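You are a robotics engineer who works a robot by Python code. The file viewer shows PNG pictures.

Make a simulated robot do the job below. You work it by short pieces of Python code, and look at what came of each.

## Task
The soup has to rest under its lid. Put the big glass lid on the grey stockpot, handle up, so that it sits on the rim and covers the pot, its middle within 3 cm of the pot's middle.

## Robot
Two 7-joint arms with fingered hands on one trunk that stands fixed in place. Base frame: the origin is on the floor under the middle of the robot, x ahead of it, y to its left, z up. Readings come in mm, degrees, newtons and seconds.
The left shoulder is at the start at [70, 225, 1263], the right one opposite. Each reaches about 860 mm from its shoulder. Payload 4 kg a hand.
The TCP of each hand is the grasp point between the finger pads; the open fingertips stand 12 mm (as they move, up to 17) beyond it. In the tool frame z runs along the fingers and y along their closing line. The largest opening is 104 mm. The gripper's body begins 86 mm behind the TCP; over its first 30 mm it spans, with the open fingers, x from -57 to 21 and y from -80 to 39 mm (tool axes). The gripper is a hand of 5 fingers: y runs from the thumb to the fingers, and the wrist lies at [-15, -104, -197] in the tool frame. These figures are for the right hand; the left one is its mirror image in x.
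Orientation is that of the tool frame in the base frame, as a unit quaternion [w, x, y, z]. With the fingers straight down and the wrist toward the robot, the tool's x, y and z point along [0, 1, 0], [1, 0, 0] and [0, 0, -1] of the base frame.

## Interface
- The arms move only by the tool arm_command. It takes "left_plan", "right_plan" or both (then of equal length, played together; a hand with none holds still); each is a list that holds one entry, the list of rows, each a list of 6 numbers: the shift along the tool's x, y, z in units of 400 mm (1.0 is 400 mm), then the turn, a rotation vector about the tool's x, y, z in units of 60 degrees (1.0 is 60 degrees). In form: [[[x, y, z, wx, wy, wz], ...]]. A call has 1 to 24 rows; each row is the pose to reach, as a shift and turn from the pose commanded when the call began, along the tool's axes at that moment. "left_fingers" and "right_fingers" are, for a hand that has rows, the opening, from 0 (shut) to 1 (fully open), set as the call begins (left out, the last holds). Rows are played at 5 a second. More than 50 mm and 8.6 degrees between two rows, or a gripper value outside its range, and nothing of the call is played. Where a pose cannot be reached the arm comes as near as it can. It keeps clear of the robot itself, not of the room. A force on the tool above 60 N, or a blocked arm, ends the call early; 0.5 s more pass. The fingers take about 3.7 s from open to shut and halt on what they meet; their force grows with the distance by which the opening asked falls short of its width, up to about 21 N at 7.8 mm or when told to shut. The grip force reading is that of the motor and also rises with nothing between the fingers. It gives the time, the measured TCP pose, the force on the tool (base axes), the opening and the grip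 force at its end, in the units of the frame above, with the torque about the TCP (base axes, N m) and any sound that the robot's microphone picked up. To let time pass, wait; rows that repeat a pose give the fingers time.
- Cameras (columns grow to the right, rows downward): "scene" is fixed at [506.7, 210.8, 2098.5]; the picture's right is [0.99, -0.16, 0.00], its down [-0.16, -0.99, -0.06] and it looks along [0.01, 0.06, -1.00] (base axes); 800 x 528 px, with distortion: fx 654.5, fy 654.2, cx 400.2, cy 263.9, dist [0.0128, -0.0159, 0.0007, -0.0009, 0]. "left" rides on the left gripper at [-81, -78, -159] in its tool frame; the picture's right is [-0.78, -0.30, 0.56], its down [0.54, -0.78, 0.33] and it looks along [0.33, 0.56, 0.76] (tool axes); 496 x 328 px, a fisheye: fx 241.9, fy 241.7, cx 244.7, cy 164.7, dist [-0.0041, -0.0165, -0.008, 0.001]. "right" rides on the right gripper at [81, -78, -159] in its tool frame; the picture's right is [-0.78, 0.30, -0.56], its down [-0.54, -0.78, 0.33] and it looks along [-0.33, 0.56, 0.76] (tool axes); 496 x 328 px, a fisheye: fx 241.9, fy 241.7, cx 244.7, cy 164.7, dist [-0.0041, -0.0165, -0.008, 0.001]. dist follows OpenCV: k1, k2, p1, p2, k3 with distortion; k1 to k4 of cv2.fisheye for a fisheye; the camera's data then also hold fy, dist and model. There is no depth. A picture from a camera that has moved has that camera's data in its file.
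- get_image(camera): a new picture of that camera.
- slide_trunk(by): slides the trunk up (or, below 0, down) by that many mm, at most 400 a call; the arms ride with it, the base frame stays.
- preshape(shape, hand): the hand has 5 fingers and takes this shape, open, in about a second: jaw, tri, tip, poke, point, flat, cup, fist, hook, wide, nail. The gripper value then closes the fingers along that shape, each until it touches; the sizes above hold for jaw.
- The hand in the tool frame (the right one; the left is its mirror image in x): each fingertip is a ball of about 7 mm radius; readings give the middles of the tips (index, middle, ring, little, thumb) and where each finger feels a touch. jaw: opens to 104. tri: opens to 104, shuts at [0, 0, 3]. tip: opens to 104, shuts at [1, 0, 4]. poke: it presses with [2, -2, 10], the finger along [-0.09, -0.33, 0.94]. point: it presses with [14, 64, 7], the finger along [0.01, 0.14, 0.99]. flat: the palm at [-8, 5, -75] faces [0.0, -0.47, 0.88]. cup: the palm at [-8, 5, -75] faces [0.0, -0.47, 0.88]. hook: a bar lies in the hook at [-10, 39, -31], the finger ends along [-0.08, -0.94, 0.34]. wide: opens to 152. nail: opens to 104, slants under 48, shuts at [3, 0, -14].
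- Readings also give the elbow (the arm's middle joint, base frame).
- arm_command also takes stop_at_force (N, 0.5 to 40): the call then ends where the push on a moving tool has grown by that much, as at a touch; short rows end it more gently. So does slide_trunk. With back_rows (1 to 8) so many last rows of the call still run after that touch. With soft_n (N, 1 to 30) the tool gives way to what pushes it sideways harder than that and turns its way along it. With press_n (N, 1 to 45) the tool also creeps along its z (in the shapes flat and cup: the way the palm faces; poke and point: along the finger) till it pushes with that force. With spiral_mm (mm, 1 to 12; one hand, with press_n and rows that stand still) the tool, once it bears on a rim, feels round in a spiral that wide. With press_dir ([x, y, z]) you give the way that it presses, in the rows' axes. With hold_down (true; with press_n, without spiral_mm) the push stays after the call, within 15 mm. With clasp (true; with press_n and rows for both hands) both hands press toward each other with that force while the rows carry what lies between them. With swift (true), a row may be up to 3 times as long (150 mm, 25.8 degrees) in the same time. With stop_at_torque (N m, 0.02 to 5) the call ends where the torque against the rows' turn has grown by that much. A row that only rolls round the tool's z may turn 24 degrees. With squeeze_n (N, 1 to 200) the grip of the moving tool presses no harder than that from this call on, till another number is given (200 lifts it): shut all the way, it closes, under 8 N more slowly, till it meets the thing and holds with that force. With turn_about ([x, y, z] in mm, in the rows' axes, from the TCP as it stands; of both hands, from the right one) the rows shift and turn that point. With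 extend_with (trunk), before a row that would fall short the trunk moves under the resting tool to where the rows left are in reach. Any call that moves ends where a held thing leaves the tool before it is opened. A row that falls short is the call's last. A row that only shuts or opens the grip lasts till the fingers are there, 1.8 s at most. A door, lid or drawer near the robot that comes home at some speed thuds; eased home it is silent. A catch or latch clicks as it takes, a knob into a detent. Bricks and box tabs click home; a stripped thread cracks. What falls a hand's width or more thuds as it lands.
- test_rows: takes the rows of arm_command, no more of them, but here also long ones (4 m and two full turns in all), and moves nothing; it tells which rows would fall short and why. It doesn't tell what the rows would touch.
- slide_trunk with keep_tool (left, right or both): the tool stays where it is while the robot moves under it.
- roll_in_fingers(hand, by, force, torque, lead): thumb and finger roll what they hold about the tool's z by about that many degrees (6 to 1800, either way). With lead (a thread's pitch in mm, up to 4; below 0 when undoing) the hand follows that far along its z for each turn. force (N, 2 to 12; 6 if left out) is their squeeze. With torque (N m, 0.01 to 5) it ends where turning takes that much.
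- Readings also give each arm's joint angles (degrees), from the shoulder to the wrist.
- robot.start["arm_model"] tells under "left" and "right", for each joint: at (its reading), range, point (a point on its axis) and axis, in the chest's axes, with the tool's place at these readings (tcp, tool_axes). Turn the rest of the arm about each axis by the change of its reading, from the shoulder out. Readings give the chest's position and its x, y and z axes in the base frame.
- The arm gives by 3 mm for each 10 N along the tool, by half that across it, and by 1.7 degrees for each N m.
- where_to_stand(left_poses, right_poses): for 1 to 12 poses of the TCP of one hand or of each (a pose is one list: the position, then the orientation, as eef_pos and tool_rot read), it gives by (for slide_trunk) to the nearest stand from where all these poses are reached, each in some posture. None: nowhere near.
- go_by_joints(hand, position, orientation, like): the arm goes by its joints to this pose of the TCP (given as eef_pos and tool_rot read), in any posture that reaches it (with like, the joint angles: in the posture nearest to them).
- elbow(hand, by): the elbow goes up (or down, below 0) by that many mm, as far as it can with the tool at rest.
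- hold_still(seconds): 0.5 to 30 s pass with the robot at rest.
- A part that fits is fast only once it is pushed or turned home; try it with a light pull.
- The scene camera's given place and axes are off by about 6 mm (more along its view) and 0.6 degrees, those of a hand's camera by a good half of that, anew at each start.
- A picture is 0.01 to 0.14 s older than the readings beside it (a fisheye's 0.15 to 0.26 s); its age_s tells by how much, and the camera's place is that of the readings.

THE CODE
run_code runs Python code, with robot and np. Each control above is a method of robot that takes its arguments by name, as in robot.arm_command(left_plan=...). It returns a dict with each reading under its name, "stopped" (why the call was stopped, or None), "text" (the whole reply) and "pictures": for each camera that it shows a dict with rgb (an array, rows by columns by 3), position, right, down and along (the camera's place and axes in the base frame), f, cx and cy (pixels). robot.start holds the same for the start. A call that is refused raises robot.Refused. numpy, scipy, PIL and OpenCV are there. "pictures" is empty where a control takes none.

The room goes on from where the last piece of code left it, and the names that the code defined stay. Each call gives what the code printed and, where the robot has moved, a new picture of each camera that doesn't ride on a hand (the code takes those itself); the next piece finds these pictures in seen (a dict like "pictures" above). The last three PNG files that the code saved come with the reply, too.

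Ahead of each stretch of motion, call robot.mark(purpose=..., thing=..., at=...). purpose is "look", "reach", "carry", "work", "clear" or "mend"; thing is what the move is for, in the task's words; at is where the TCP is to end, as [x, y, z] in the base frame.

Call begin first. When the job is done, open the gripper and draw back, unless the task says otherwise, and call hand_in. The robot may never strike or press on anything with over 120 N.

Request:
begin()

```text
The code runs in /workdir/runs/start0.
clock: 0.0
left_eef_pos: [377.1, 503.8, 1375.9]
left_tool_rot: [0.0, 0.706, 0.708, 0.001]
left_force: [-1.1, -0.8, 0.1]
left_torque: [0.0, -0.03, -0.01]
left_finger_gap: 103.6
left_gripper_force: 0.0
left_shape: jaw
left_fingertips: [[-5.8, 57.8, 3.4], [11.3, 58.5, 3.6], [27.7, 59.3, -0.4], [43.4, 57.4, -18.9], [0.3, -59.1, 2.3]]
left_joint angles: [24.0, 106.7, 19.2, 92.1, 106.5, -94.9, 7.5]
left_elbow: [45.9, 537.3, 1361.4]
right_eef_pos: [365.9, 73.4, 1379.3]
right_tool_rot: [0.001, 0.707, 0.707, 0.0]
right_force: [-0.3, 0.2, 0.0]
right_torque: [0.01, 0.0, 0.0]
right_finger_gap: 103.6
right_gripper_force: 0.2
right_shape: jaw
right_fingertips: [[6.0, 57.5, 3.4], [-11.1, 59.5, 3.3], [-27.5, 58.8, -0.3], [-43.5, 57.8, -19.2], [0.5, -59.3, 2.2]]
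right_joint angles: [140.9, 7.3, -81.4, 94.5, -75.3, 98.9, -90.6]
right_elbow: [276.4, -244.8, 1520.6]
trunk travel left (down, up): [-758.0, 182.0]
chest position: [-0.1, 0.4, 1262.4]
chest axes: [[1.0, 0.0004, -0.0001], [-0.0004, 1.0, -0.0002], [0.0001, 0.0002, 1.0]]
at 0 s; pictures: scene
```

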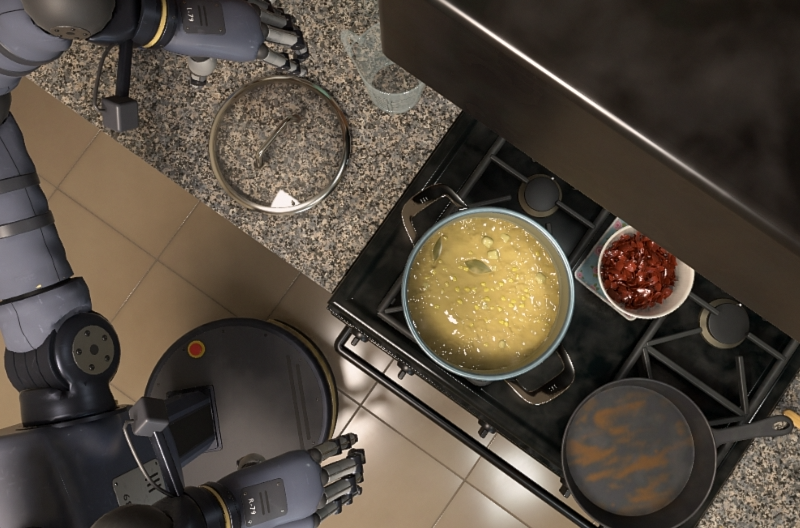

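```python
from PIL import Image
import cv2
print(robot.start.keys())
print(robot.start['arm_model'])
P={}
for c in ['scene','left','right']:
    r=robot.get_image(camera=c)
    p=r['pictures'][c]; P[c]=p
    print(c,{k:v for k,v in p.items() if k!='rgb'})
    im=Image.fromarray(p['rgb']); im=im.resize((im.width*2,im.height*2),Image.LANCZOS); im.save(c+'0.png')
```

```text
dict_keys(['stopped', 'text', 'clock', 'left_eef_pos', 'left_tool_rot', 'left_force', 'left_torque', 'left_finger_gap', 'left_gripper_force', 'left_shape', 'left_fingertips', 'left_joint angles', 'left_elbow', 'right_eef_pos', 'right_tool_rot', 'right_force', 'right_torque', 'right_finger_gap', 'right_gripper_force', 'right_shape', 'right_fingertips', 'right_joint angles', 'right_elbow', 'trunk travel left (down, up)', 'chest position', 'chest axes', 'pictures', 'arm_model'])
{'left': {'at': [24.01, 106.66, 19.25, 92.06, 106.46, -94.9, 7.46], 'range': [[-66.0, 170.0], [-23.0, 147.0], [-147.0, 147.0], [2.0, 144.0], [-164.0, 164.0], [-115.0, 115.0], [-172.0, 172.0]], 'point': [[69.8, 154.7, 0.1], [69.8, 224.7, 0.1], [58.3, 319.5, 26.1], [46.0, 538.9, 100.1], [117.3, 545.2, 171.6], [272.8, 518.0, 311.3], [305.9, 518.0, 267.4]], 'axis': [[0.0, -1.0, -0.0002], [0.9134, -0.0001, 0.4071], [0.1167, -0.9579, -0.2621], [0.6693, 0.2709, -0.6919], [-0.7375, 0.1291, -0.6629], [-0.1031, -0.9916, -0.0784], [-0.602, -0.0006, 0.7985]], 'slides': [False, False, False, False, False, False, False], 'tcp': [377.3, 503.1, 114.1], 'tool_axes': [[-0.0006, 1.0, 0.0002], [1.0, 0.0006, 0.0003], [0.0003, 0.0002, -1.0]]}, 'right': {'at': [140.88, 7.29, -81.4, 94.54, -75.28, 98.95, -90.56], 'range': [[-66.0, 170.0], [-23.0, 147.0], [-147.0, 147.0], [2.0, 144.0], [-164.0, 164.0], [-115.0, 115.0], [-172.0, 172.0]], 'point': [[69.8, -155.3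, 0.0], [69.8, -225.3, 0.0], [131.8, -237.9, 76.2], [275.6, -247.6, 257.8], [279.4, -150.6, 286.4], [261.2, 57.6, 313.9], [294.3, 57.6, 270.0]], 'axis': [[0.0, -1.0, -0.0002], [0.7759, 0.0001, -0.6308], [0.6257, -0.127, 0.7696], [-0.7792, -0.1485, 0.609], [-0.0863, 0.9877, 0.1303], [-0.7985, 0.0096, -0.6019], [0.602, 0.0005, -0.7985]], 'slides': [False, False, False, False, False, False, False], 'tcp': [365.7, 72.7, 116.7], 'tool_axes': [[-0.0005, 1.0, 0.0003], [1.0, 0.0005, 0.0002], [0.0002, 0.0003, -1.0]]}}
scene {'position': array([ 506.7,  210.8, 2098.5]), 'right': array([ 0.9875, -0.1576,  0.    ]), 'down': array([-0.1573, -0.9857, -0.0608]), 'along': array([ 0.0096,  0.06  , -0.9982]), 'f': 654.5, 'cx': 400.2, 'cy': 263.9, 'fy': 654.2, 'dist': array([ 0.0128, -0.0159,  0.0007, -0.0009,  0.    ]), 'model': 'radial', 'age_s': 0.055}
left {'position': array([ 298.8,  421.5, 1534.6]), 'right': array([-0.2955, -0.7761, -0.557 ]), 'down': array([-0.7774,  0.5341, -0.3321]), 'along': array([ 0.5553,  0.3349, -0.7612]), 'f': 241.9, 'cx': 244.7, 'cy': 164.7, 'fy': 241.7, 'dist': array([-0.0041, -0.0165, -0.008 ,  0.001 ]), 'model': 'fisheye', 'age_s': 0.222}
right {'position': array([ 287. ,  154.6, 1537.3]), 'right': array([ 0.2965, -0.7759,  0.5569]), 'down': array([-0.7765, -0.5353, -0.3324]), 'along': array([ 0.5561, -0.3339, -0.7611]), 'f': 241.9, 'cx': 244.7, 'cy': 164.7, 'fy': 241.7, 'dist': array([-0.0041, -0.0165, -0.008 ,  0.001 ]), 'model': 'fisheye', 'age_s': 0.205}
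at 0 s; pictures: scene0.png, left0.png, right0.png
```

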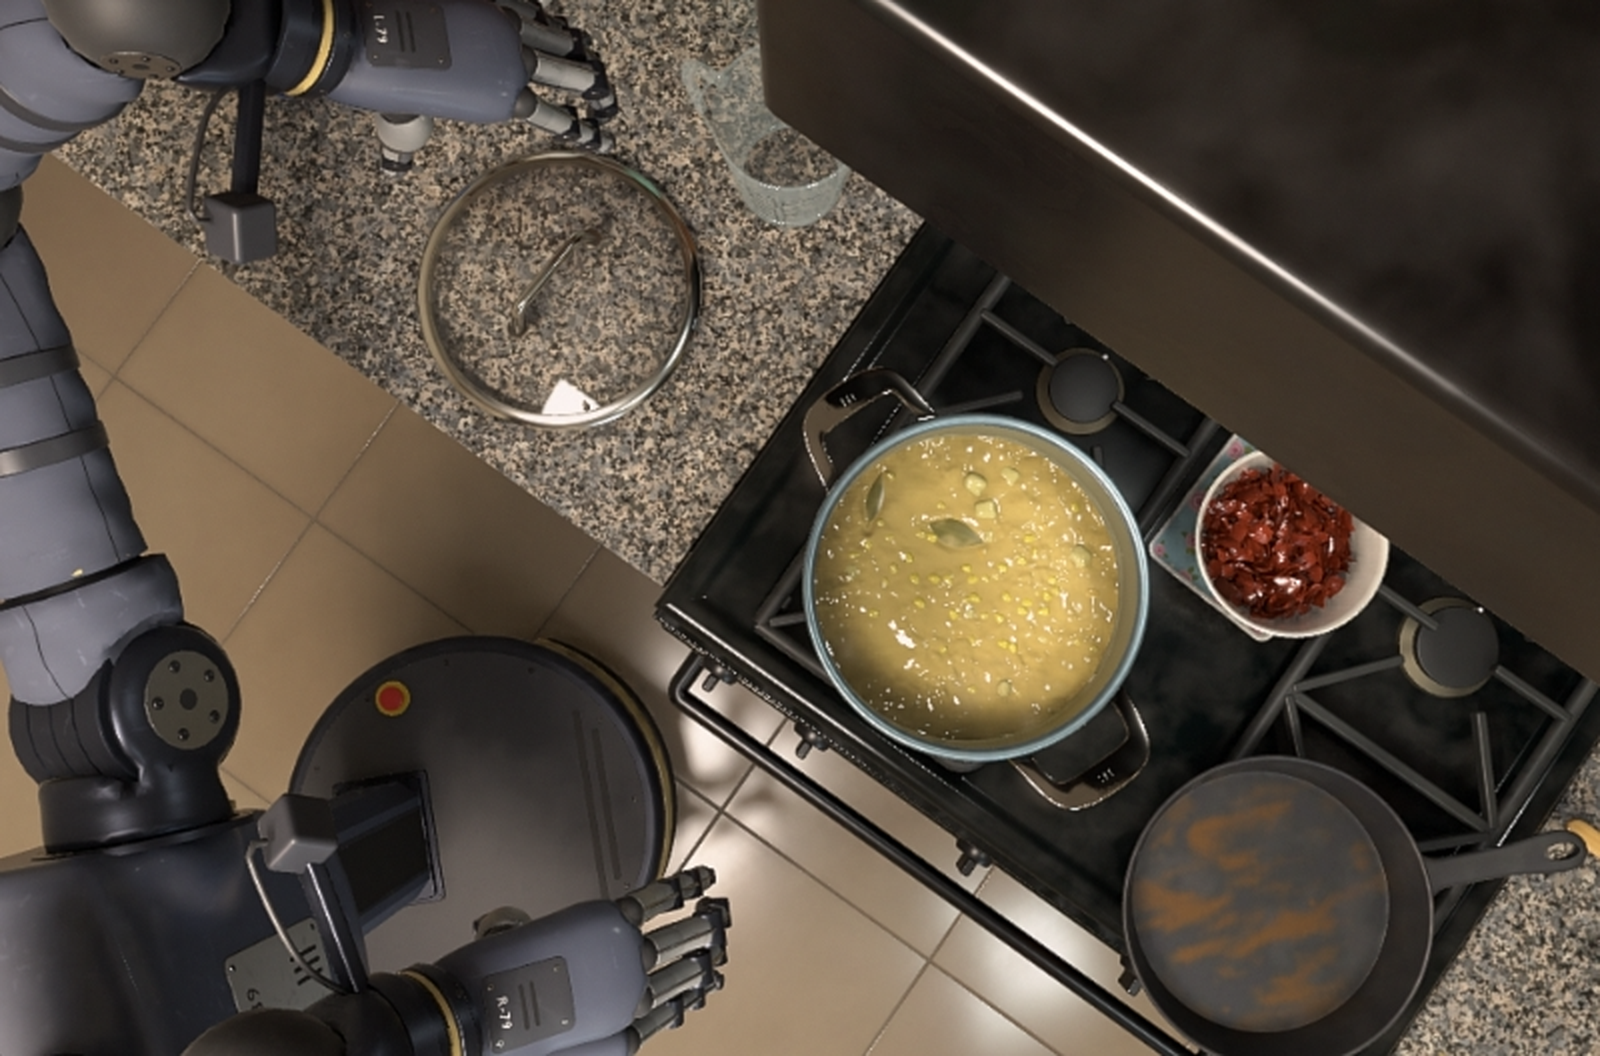

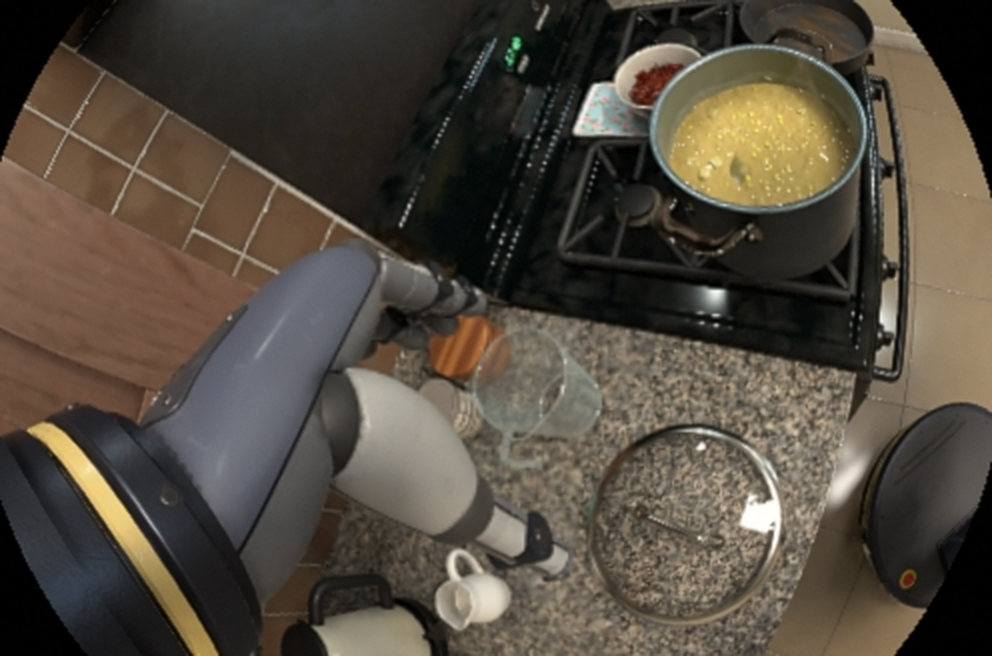

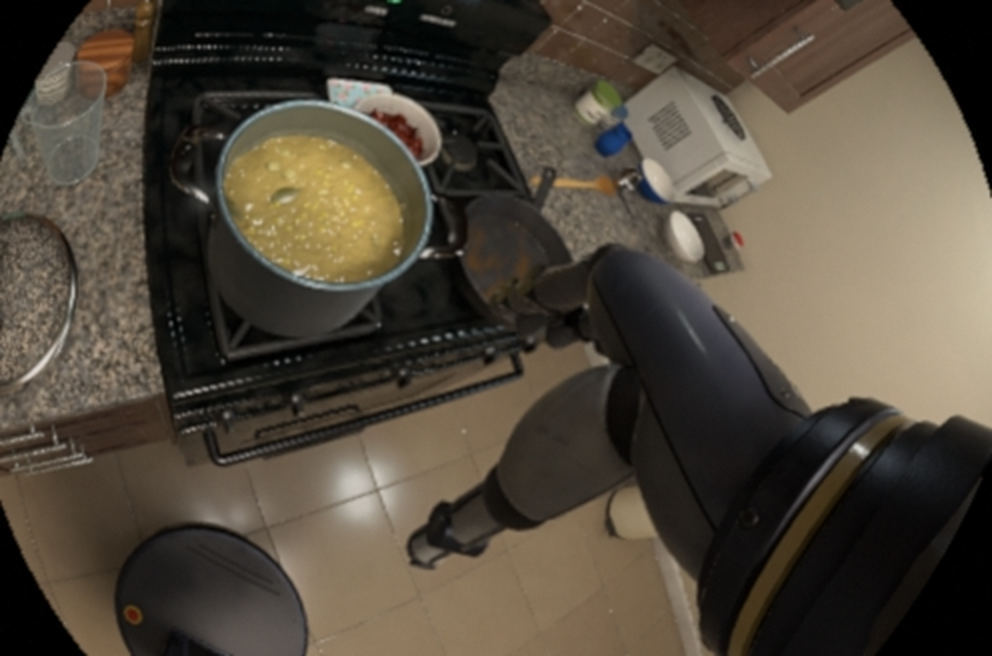

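```python
def Kof(p): return np.array([[p['f'],0,p['cx']],[0,p['fy'],p['cy']],[0,0,1.]])
def Rof(p): return np.array([p['right'],p['down'],p['along']])
def proj(p,X):
    X=np.atleast_2d(np.array(X,float)); C=(X-p['position'])@Rof(p).T
    if p['model']=='fisheye':
        r=np.hypot(C[:,0],C[:,1]); th=np.arctan2(r,C[:,2]); k=p['dist']
        td=th*(1+k[0]*th**2+k[1]*th**4+k[2]*th**6+k[3]*th**8)
        s=td/np.maximum(r,1e-9)
        return np.c_[p['f']*C[:,0]*s+p['cx'],p['fy']*C[:,1]*s+p['cy']]
    return cv2.projectPoints(C.reshape(-1,1,3),np.zeros(3),np.zeros(3),Kof(p),np.array(p['dist'],float))[0].reshape(-1,2)
def ray(p,uv):
    uv=np.atleast_2d(np.array(uv,float))
    if p['model']=='fisheye':
        x=(uv[:,0]-p['cx'])/p['f']; y=(uv[:,1]-p['cy'])/p['fy']; td=np.hypot(x,y); th=td.copy(); k=p['dist']
        for i in range(30):
            th=td/(1+k[0]*th**2+k[1]*th**4+k[2]*th**6+k[3]*th**8)
        d=np.c_[np.sin(th)*x/td,np.sin(th)*y/td,np.cos(th)]
    else:
        n=cv2.undistortPoints(uv.reshape(-1,1,2),Kof(p),np.array(p['dist'],float)).reshape(-1,2)
        d=np.c_[n,np.ones(len(n))]; d/=np.linalg.norm(d,axis=1)[:,None]
    return d@Rof(p)
def onz(p,uv,z):
    d=ray(p,uv); t=(z-p['position'][2])/d[:,2]; return p['position']+d*t[:,None]
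def tri(obs):
    A=np.zeros((3,3));b=np.zeros(3)
    for p,uv in obs:
        d=ray(p,uv)[0]; d/=np.linalg.norm(d); M=np.eye(3)-np.outer(d,d); A+=M; b+=M@p['position']
    X=np.linalg.solve(A,b)
    return X,[ (proj(p,X)[0]-np.array(uv)).round(1) for p,uv in obs]
from PIL import ImageDraw
def crop(p,box,s,name,pts=None,grid=True,gamma=1):
    a=p['rgb']
    if gamma!=1: a=(255*(a/255.)**gamma).astype(np.uint8)
    im=Image.fromarray(a).crop(box); im=im.resize((im.width*s,im.height*s),Image.BICUBIC)
    d=ImageDraw.Draw(im)
    if grid:
        for x in range((box[0]//10+1)*10,box[2],10):
            X=(x-box[0]+.5)*s; d.line([X,0,X,8],fill='yellow'); d.text((X-8,10),str(x),fill='yellow')
        for y in range((box[1]//10+1)*10,box[3],10):
            Y=(y-box[1]+.5)*s; d.line([0,Y,8,Y],fill='yellow'); d.text((10,Y-5),str(y),fill='yellow')
    if pts is not None:
        for u,v in pts:
            X=(u-box[0]+.5)*s;Y=(v-box[1]+.5)*s; d.ellipse([X-1.5,Y-1.5,X+1.5,Y+1.5],fill='red')
    im.save(name)
crop(P['scene'],(200,65,365,225),7,'a.png')
crop(P['left'],(285,202,402,322),9,'b.png')
crop(P['right'],(0,90,70,210),9,'c.png')
```

```text
at 0 s; pictures: a.png, b.png, c.png
```

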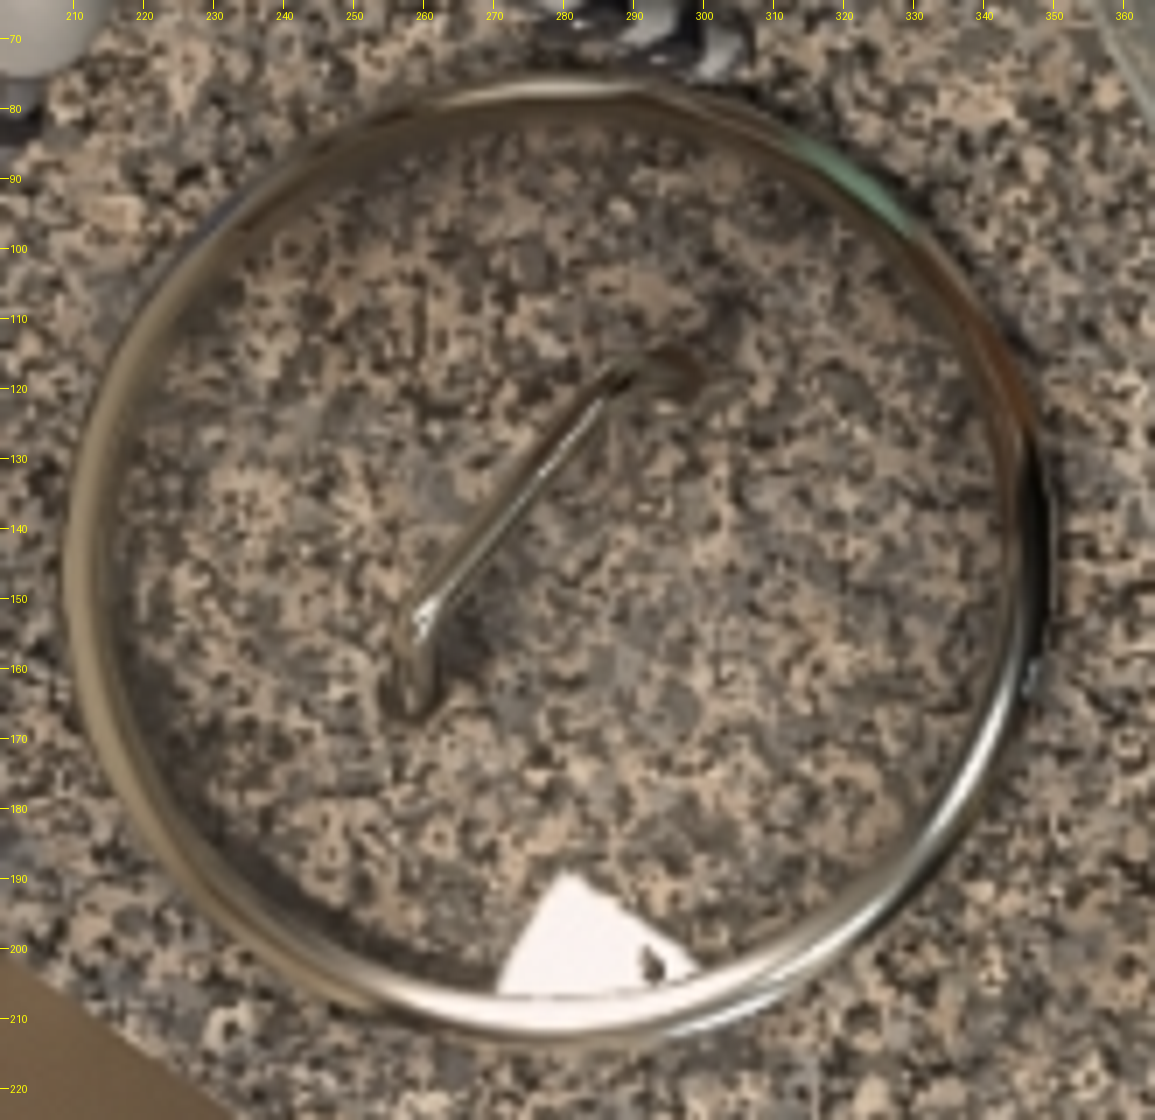

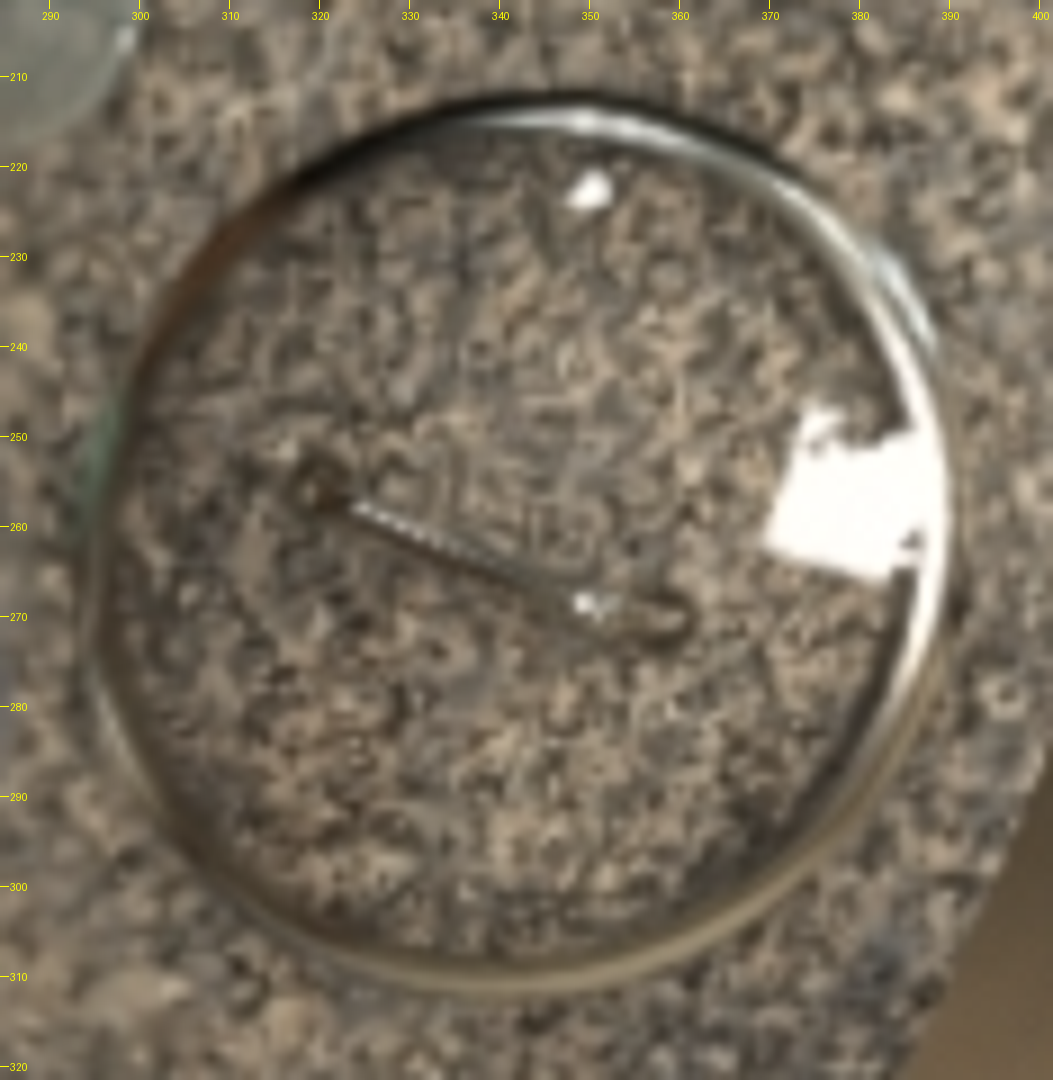

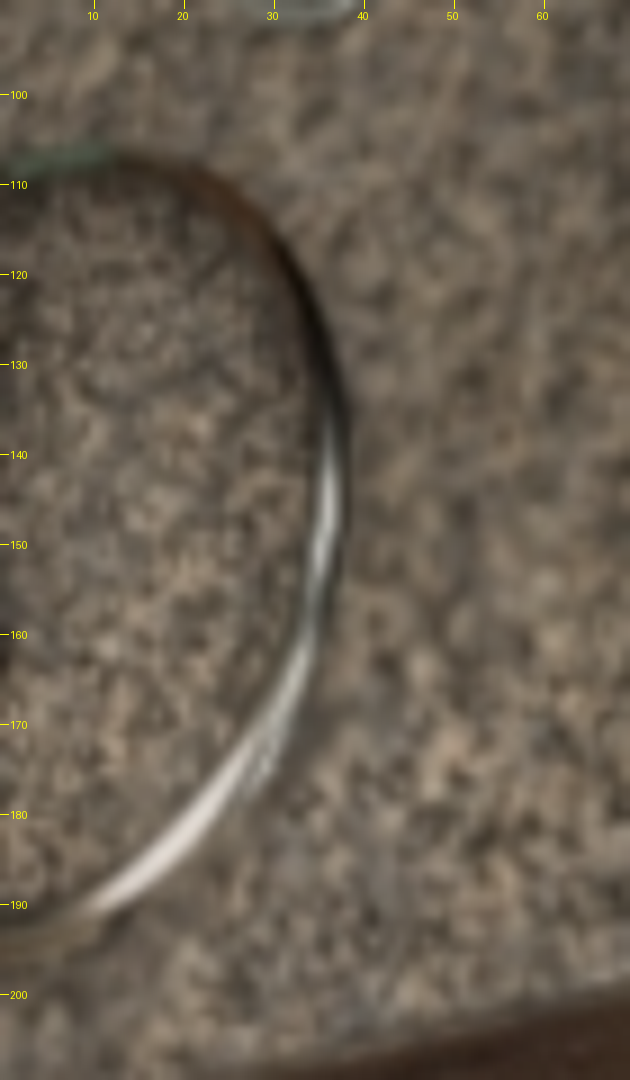

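```python
crop(P['scene'],(390,180,590,410),5,'a.png')
crop(P['left'],(315,10,445,150),8,'b.png')
crop(P['right'],(80,40,240,175),7,'c.png')
```

```text
at 0 s; pictures: a.png, b.png, c.png
```

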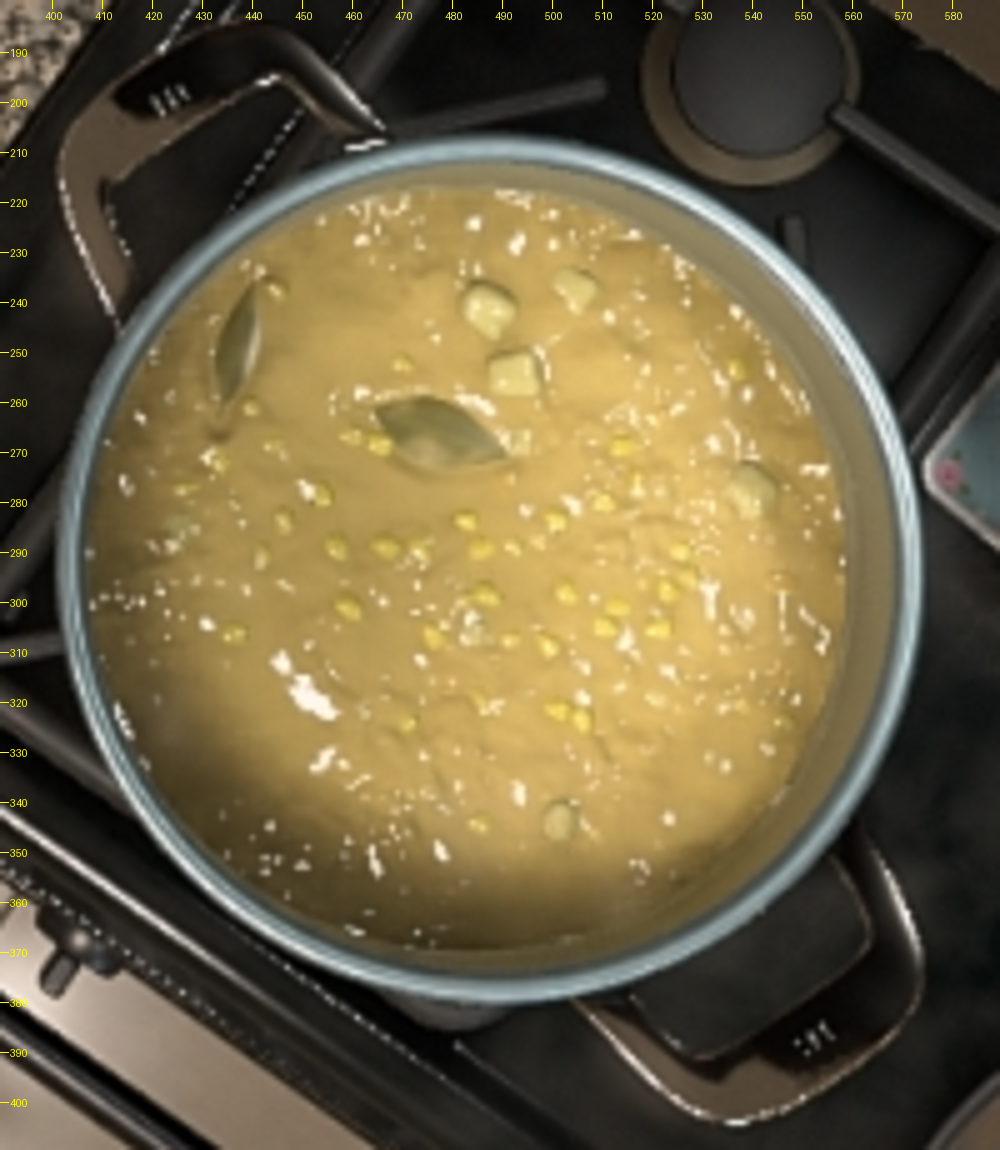

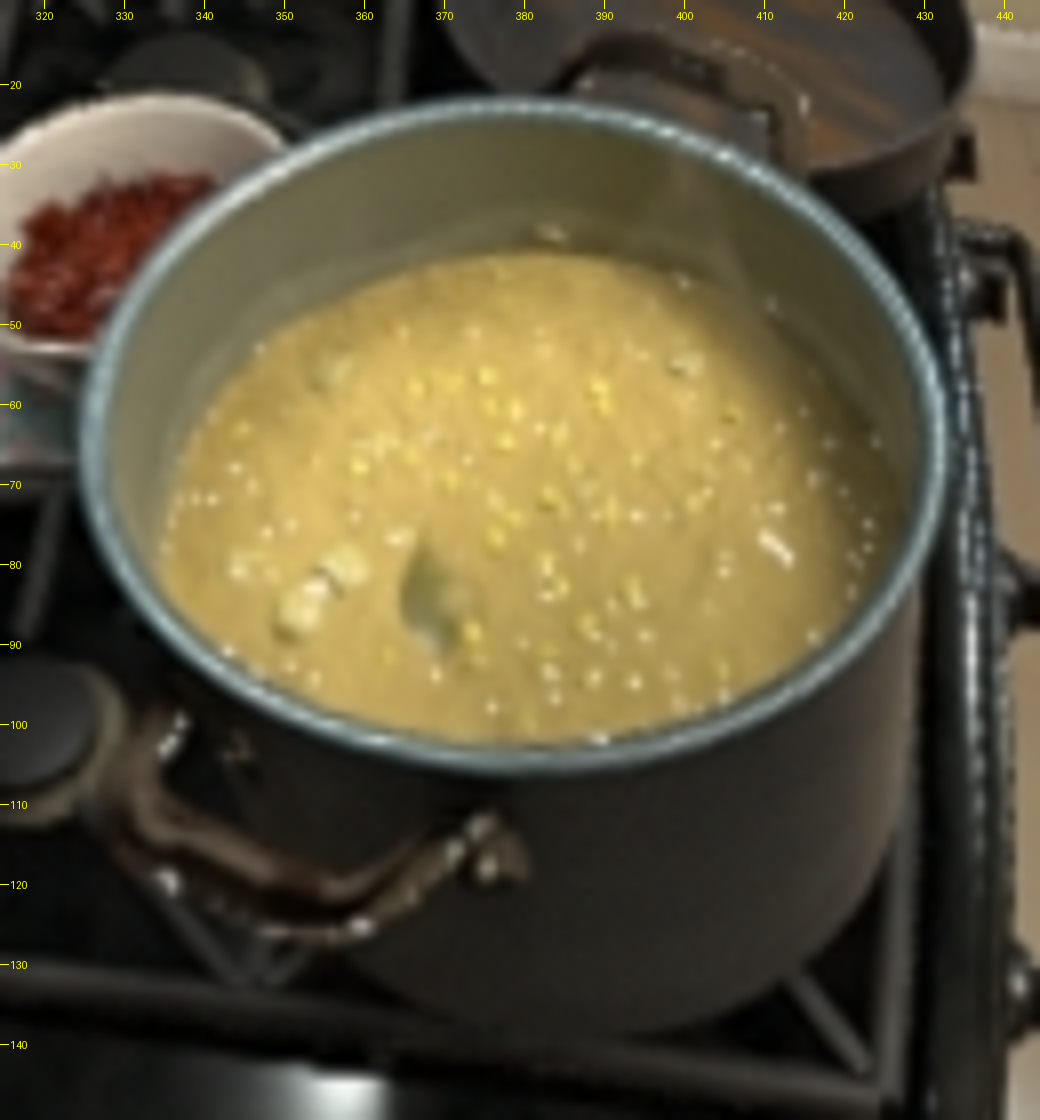

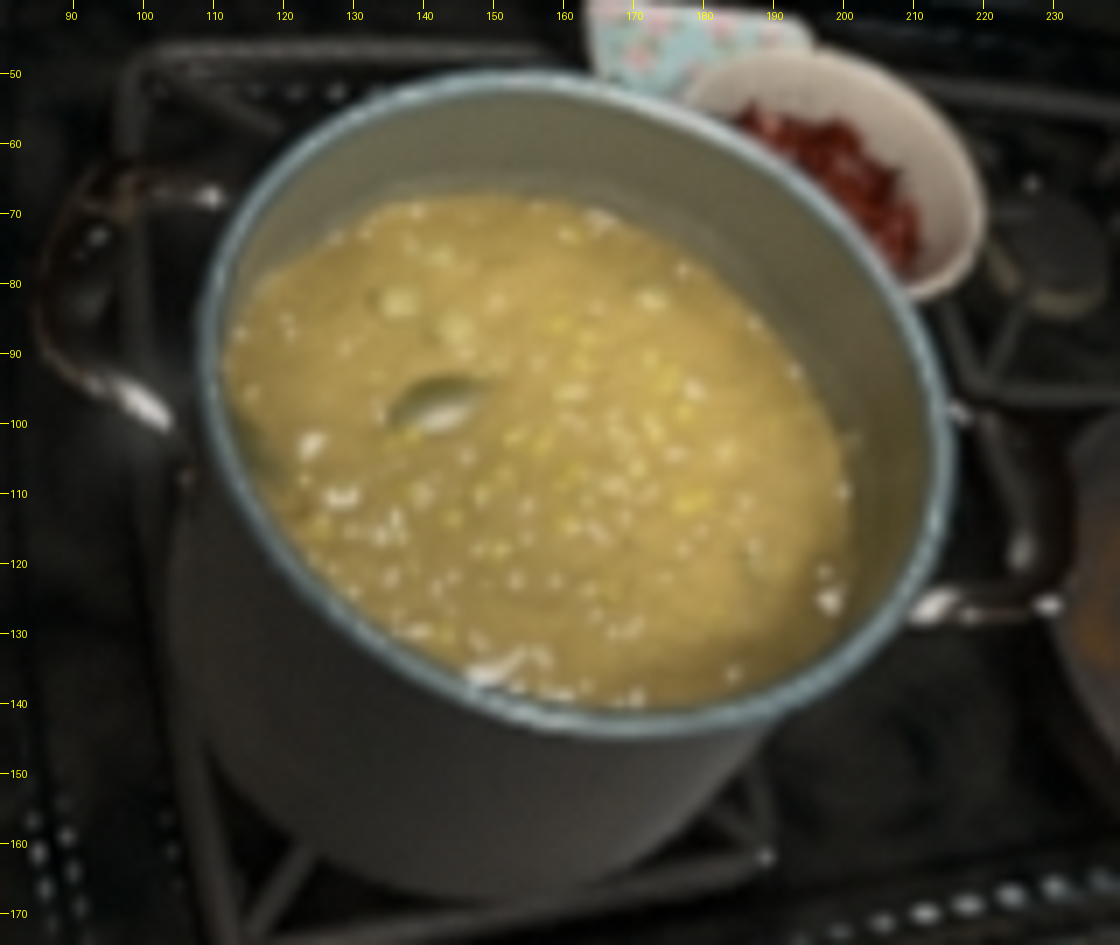

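```python
from scipy.optimize import least_squares
def uncrop(pts,box,s): return np.array(pts,float)/s-.5+np.array(box[:2])
pot={'scene':uncrop([(490,148),(660,190),(790,297),(875,430),(908,570),(880,730),(800,860),(660,958),(500,988),(330,952),(190,850),(100,715),(68,570),(102,400),(190,270),(330,178)],(390,180),5),
'left':uncrop([(520,108),(665,130),(800,197),(900,310),(935,440),(905,570),(800,685),(660,745),(520,760),(380,740),(240,682),(130,575),(92,440),(135,300),(260,180),(390,122)],(315,10),8),
'right':uncrop([(520,80),(670,108),(800,185),(900,305),(942,450),(915,585),(830,675),(720,717),(620,725),(480,700),(350,625),(255,505),(208,360),(240,230),(320,140),(420,92)],(80,40),7)}
lid={'scene':uncrop([(560,75),(730,100),(880,180),(990,315),(1052,500),(1035,720),(935,890),(780,1005),(560,1043),(370,1010),(200,900),(95,740),(62,570),(105,375),(215,210),(380,108)],(200,65),7),
'left':uncrop([(560,92),(700,120),(830,210),(925,370),(952,520),(925,710),(830,865),(690,962),(510,997),(340,962),(190,865),(100,720),(80,560),(115,390),(205,245),(370,128)],(285,202),9),
'right':uncrop([(110,148),(220,175),(300,255),(345,390),(345,530),(315,670),(250,800),(170,880),(60,945)],(0,90),9)}
def fitc(obs,x0):
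    def f(x):
        return np.concatenate([np.linalg.norm(onz(p,uv,x[2])[:,:2]-x[:2],axis=1)-x[3] for p,uv in obs])
    r=least_squares(f,x0); return r.x.round(1),np.std(r.fun).round(2)
def fitz(p,uv,z):
    X=onz(p,uv,z)[:,:2]
    r=least_squares(lambda x:np.linalg.norm(X-x[:2],axis=1)-x[2],[*X.mean(0),120]); return r.x.round(1),np.std(r.fun).round(2)
for nm,D,x0 in [('pot',pot,[630,200,1150,120]),('lid',lid,[330,520,900,125])]:
    for cs in [('scene','left','right'),('scene','left'),('scene','right'),('left','right')]:
        print(nm,cs,fitc([(P[c],D[c]) for c in cs],x0))
    z=fitc([(P[c],D[c]) for c in D],x0)[0][2]
    for c in D: print(c,fitz(P[c],D[c],z))
S=lambda p:uncrop([p],(200,65),7)[0]; L=lambda p:uncrop([p],(285,202),9)[0]
for s,l in [((670,378),(318,483)),((408,692),(662,622)),((420,618),(590,603)),((615,385),(345,505))]:
    print(tri([(P['scene'],S(s)),(P['left'],L(l))]))
```

```text
pot ('scene', 'left', 'right') (array([ 638.5,  210. , 1114.1,  126.6]), np.float64(2.45))
pot ('scene', 'left') (array([ 639.4,  208.9, 1113.6,  126.9]), np.float64(2.44))
pot ('scene', 'right') (array([ 637.7,  209.3, 1114. ,  125.8]), np.float64(2.34))
pot ('left', 'right') (array([ 637.9,  211.9, 1115. ,  126.7]), np.float64(1.71))
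scene (array([638.3, 206.5, 125.7]), np.float64(1.33))
left (array([640.4, 211.5, 128. ]), np.float64(0.45))
right (array([636.8, 212.2, 125.9]), np.float64(0.73))
lid ('scene', 'left', 'right') (array([335.9, 537.7, 926.4, 128.2]), np.float64(4.69))
lid ('scene', 'left') (array([334.1, 542.5, 902.6, 132.2]), np.float64(4.53))
lid ('scene', 'right') (array([338.5, 526.7, 945.1, 125. ]), np.float64(2.33))
lid ('left', 'right') (array([335.5, 544.3, 921.4, 129.9]), np.float64(2.35))
scene (array([336.9, 530.3, 128.5]), np.float64(0.97))
left (array([333.6, 543.4, 128.4]), np.float64(1.89))
right (array([340.1, 538.5, 126.4]), np.float64(0.92))
(array([373.57357533, 574.96580751, 938.70520234]), [array([-0.1, -3.2]), array([ 2.2, -0.6])])
(array([293.24262655, 508.19527065, 918.82704082]), [array([ 0.9, -2.5]), array([1.9, 0.1])])
(array([306.93125031, 515.8084413 , 963.72282247]), [array([ 0.8, -3. ]), array([ 2.3, -0.1])])
(array([362.1347907 , 566.4256139 , 961.36271383]), [array([ 0. , -2.2]), array([ 1.6, -0.4])])
at 0 s; pictures: none, as the robot has not moved
```

```python
from scipy.spatial.transform import Rotation as Rot, Slerp
ps=P['scene']
print('stove left edge',onz(ps,[(329,302),(463,111)],915).round(0))
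for z in [1500,1550,1600,1650,1700]: print(z,'hood',onz(ps,[(384,53),(600,203),(799,341)],z).round(0).tolist())
print('jug rim',tri([(P['left'],(260,191)),(P['right'],(32,45))]))
print('jug base',onz(ps,[(395,86)],905))
print('creamer',onz(P['left'],[(240,298)],930),'kettle',onz(P['left'],[(190,320)],1000))
def Rq(q): return Rot.from_quat([q[1],q[2],q[3],q[0]])
def qR(R): q=R.as_quat(); return [q[3],q[0],q[1],q[2]]
R0=Rot.from_matrix(np.array([[0,1,0],[1,0,0],[0,0,-1.]]).T)
def Ryaw(a): return Rot.from_euler('z',a,degrees=True)*R0
cmd=[np.array(robot.start['left_eef_pos'],float),Rq(robot.start['left_tool_rot'])]
def mkrows(poses,c=None):
    c=c or cmd
    return [[*(c[1].inv().apply(np.array(p)-c[0])/400),*((c[1].inv()*R).as_rotvec(degrees=True)/60)] for p,R in poses]
for yp in [-48,-25,0]:
    poses=[([335,541,1060],Ryaw(-48)),([335,541,955],Ryaw(-48)),([335,541,1080],Ryaw(-48)),([400,470,1220],Ryaw(-48)),([638,210,1220],Ryaw(yp)),([638,210,1155],Ryaw(yp))]
    print(yp,robot.test_rows(left_plan=[mkrows(poses)])['text'])
```

```text
stove left edge [[380. 234. 915.]
 [676. 542. 915.]]
1500 hood [[529.0, 444.0, 1500.0], [703.0, 273.0, 1500.0], [859.0, 121.0, 1500.0]]
1550 hood [[527.0, 425.0, 1550.0], [687.0, 268.0, 1550.0], [830.0, 128.0, 1550.0]]
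1600 hood [[525.0, 405.0, 1600.0], [670.0, 263.0, 1600.0], [800.0, 136.0, 1600.0]]
1650 hood [[523.0, 386.0, 1650.0], [654.0, 258.0, 1650.0], [771.0, 143.0, 1650.0]]
1700 hood [[521.0, 366.0, 1700.0], [637.0, 252.0, 1700.0], [741.0, 151.0, 1700.0]]
jug rim (array([ 561.41702587,  618.50655851, 1058.7691259 ]), [array([-0.8, -1.5]), array([-1. ,  1.3])])
jug base [[560.90734715 611.04373832 905.        ]]
creamer [[350.51568917 853.4080905  930.        ]] kettle [[ 320.89883741 1012.55000023 1000.        ]]
-48 every row is in reach
left fingertips at the last pose, as now bent (base frame): [[672.0, 162.0, 1153.0], [685.0, 172.0, 1152.0], [698.0, 183.0, 1156.0], [708.0, 195.0, 1175.0], [598.0, 253.0, 1154.0]]
-25 every row is in reach
left fingertips at the last pose, as now bent (base frame): [[687.0, 179.0, 1153.0], [696.0, 194.0, 1152.0], [704.0, 209.0, 1156.0], [707.0, 224.0, 1175.0], [584.0, 234.0, 1154.0]]
0 every row is in reach
left fingertips at the last pose, as now bent (base frame): [[695.0, 203.0, 1153.0], [697.0, 220.0, 1152.0], [698.0, 237.0, 1156.0], [695.0, 252.0, 1175.0], [579.0, 209.0, 1154.0]]
at 0 s; pictures: scene
```

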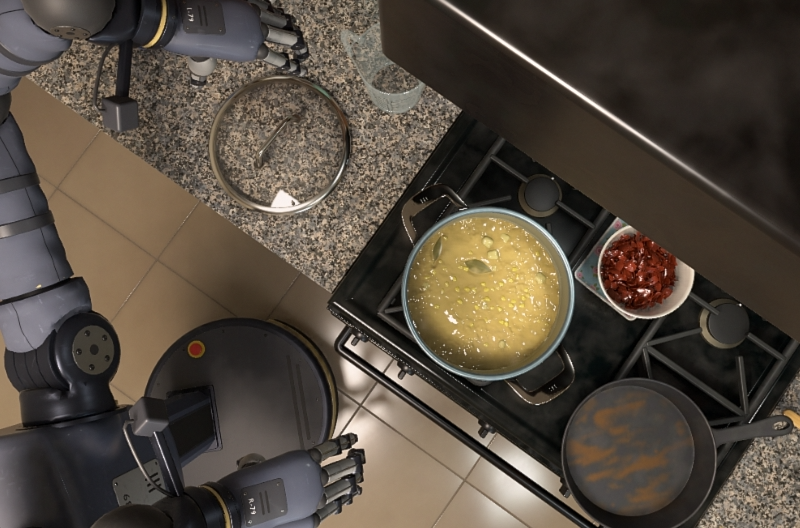

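```python
def line(p1,R1,n,ease=True):
    p0,Ra=cmd; sl=Slerp([0,1],Rot.concatenate([Ra,R1])); out=[]
    for i in range(1,n+1):
        t=i/n; s=(1-np.cos(np.pi*t))/2 if ease else t
        out.append((p0+(np.array(p1,float)-p0)*s,sl(min(s,1))))
    return out
def go(poses,**kw):
    r=robot.arm_command(left_plan=[mkrows(poses)],**kw)
    if r['stopped']: cmd[0]=np.array(r['left_eef_pos'],float); cmd[1]=Rq(r['left_tool_rot'])
    else: cmd[0]=np.array(poses[-1][0],float); cmd[1]=poses[-1][1]
    print('\n'.join(l for l in r['text'].split('\n') if not l.startswith('right')))
    return r
robot.mark(purpose='reach',thing='big glass lid',at=[335,541,1040])
r=go(line([335,541,1040],Ryaw(-48),13),left_fingers=0.55)
p1=robot.get_image(camera='left')['pictures']['left']
print({k:v for k,v in p1.items() if k!='rgb'})
crop(p1,(0,0,496,328),3,'a.png',grid=False,pts=proj(p1,[[307,516,963],[362,566,962],[373,575,930],[293,508,930]]))
```

```text
clock: 3.1
left_eef_pos: [335.8, 539.2, 1040.5]
left_tool_rot: [0.001, 0.933, 0.359, -0.001]
left_force: [-0.3, -0.7, -0.3]
left_torque: [0.02, -0.07, 0.01]
left_finger_gap: 56.1
left_gripper_force: 0.0
left_shape: jaw
left_fingertips: [[-6.2, 35.8, 4.3], [11.6, 36.3, 3.9], [26.5, 35.5, 0.6], [43.2, 38.5, -13.1], [-0.3, -35.6, 3.1]]
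left_joint angles: [-20.4, 56.9, 52.0, 97.2, 94.0, -100.6, -57.3]
left_elbow: [22.7, 512.2, 1102.9]
left joints allow a turn about the tool's z of: [70.0, -160.0]
trunk travel left (down, up): [-758.0, 182.0]
chest position: [-0.1, 0.3, 1262.5]
chest axes: [[1.0, 0.0, -0.0002], [0.0, 1.0, -0.0002], [0.0002, 0.0002, 1.0]]
{'position': array([ 222.9,  543.3, 1199.5]), 'right': array([-0.7758, -0.3013, -0.5544]), 'down': array([-0.1226,  0.9339, -0.336 ]), 'along': array([ 0.619 , -0.1927, -0.7615]), 'f': 241.9, 'cx': 244.7, 'cy': 164.7, 'fy': 241.7, 'dist': array([-0.0041, -0.0165, -0.008 ,  0.001 ]), 'model': 'fisheye', 'age_s': 0.234}
at 3 s; pictures: scene, a.png
```

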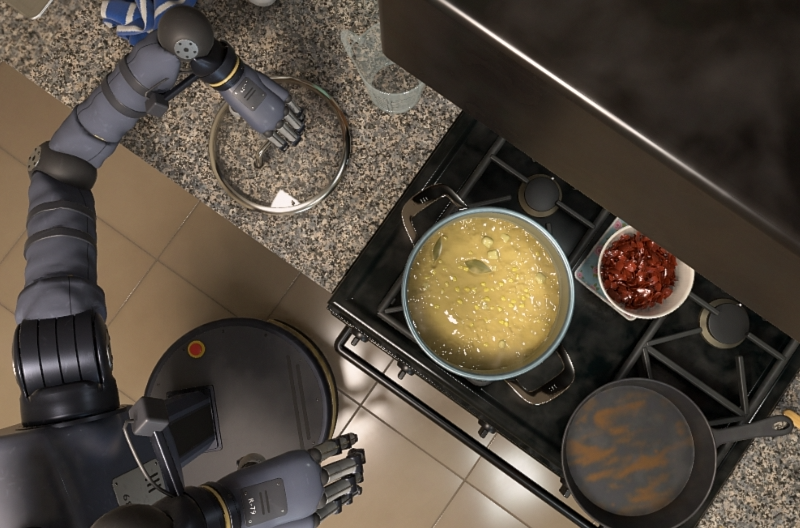

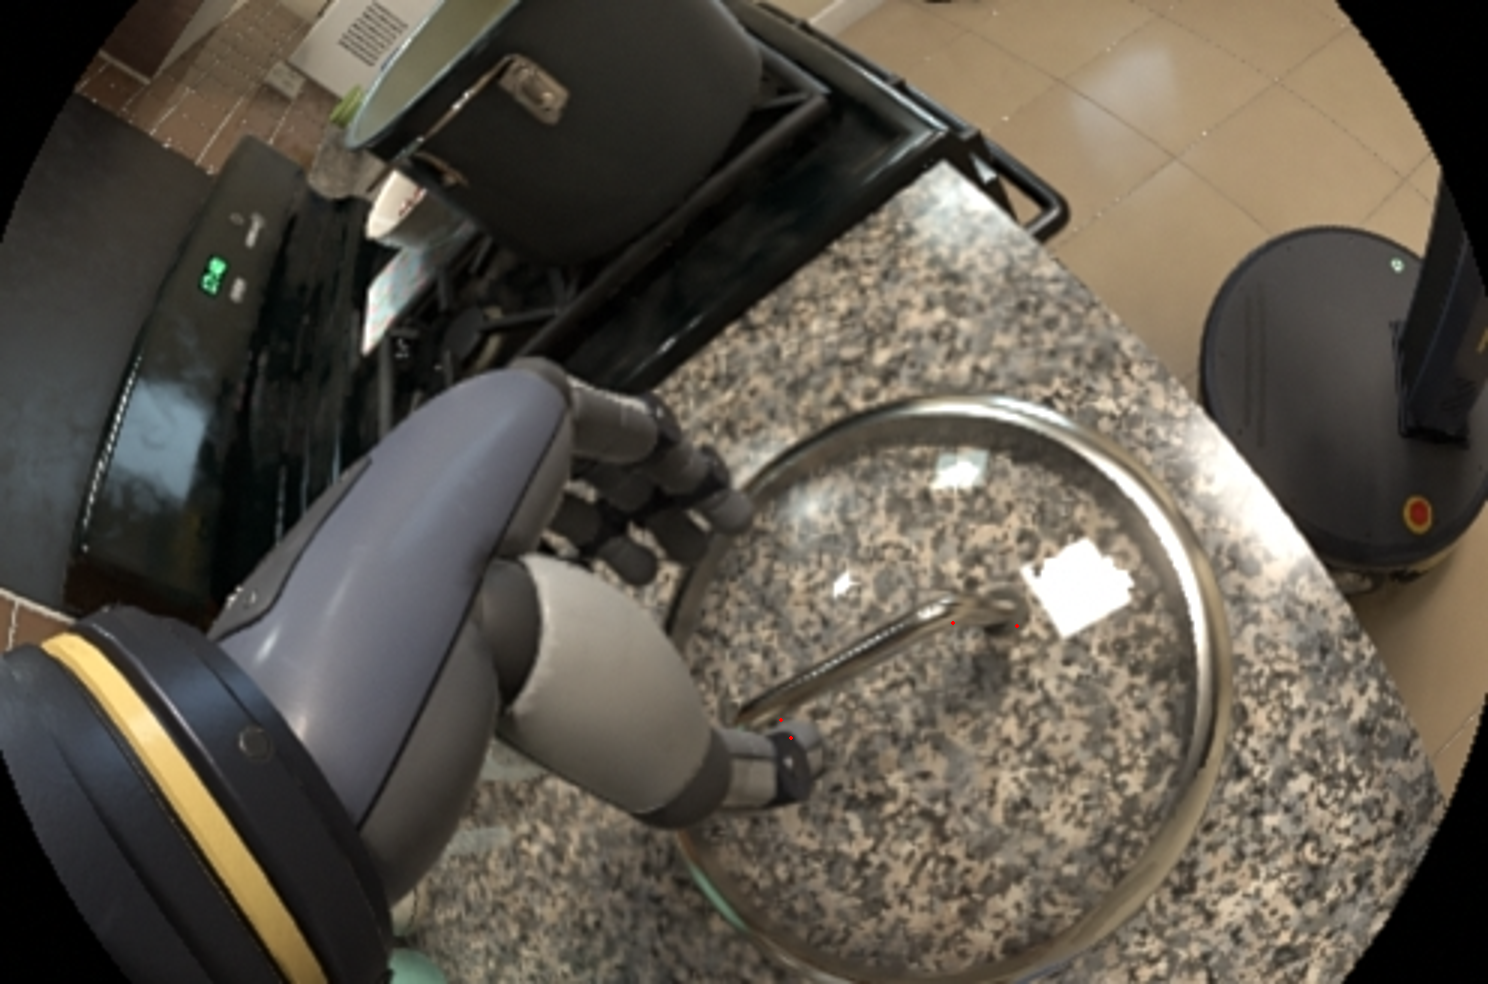

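```python
r1=robot.get_image(camera='left'); p1=r1['pictures']['left']; print(r1['text'][:600])
print({k:v for k,v in p1.items() if k!='rgb'})
s1=seen['scene']
tips=Rq(r['left_tool_rot']).apply(np.array(r['left_fingertips']))+np.array(r['left_eef_pos'])
crop(p1,(195,120,425,328),5,'a.png',pts=proj(p1,tips))
crop(p1,(225,165,355,265),9,'b.png',pts=proj(p1,tips))
tips0=Rq(robot.start['left_tool_rot']).apply(np.array(robot.start['left_fingertips']))+np.array(robot.start['left_eef_pos'])
crop(P['scene'],(170,0,330,100),7,'c.png',pts=proj(P['scene'],tips0))
```

```text
taken
{'position': array([ 222.9,  543.3, 1199.5]), 'right': array([-0.7758, -0.3013, -0.5544]), 'down': array([-0.1226,  0.9339, -0.336 ]), 'along': array([ 0.619 , -0.1927, -0.7615]), 'f': 241.9, 'cx': 244.7, 'cy': 164.7, 'fy': 241.7, 'dist': array([-0.0041, -0.0165, -0.008 ,  0.001 ]), 'model': 'fisheye', 'age_s': 0.234}
at 3 s; pictures: a.png, b.png, c.png
```

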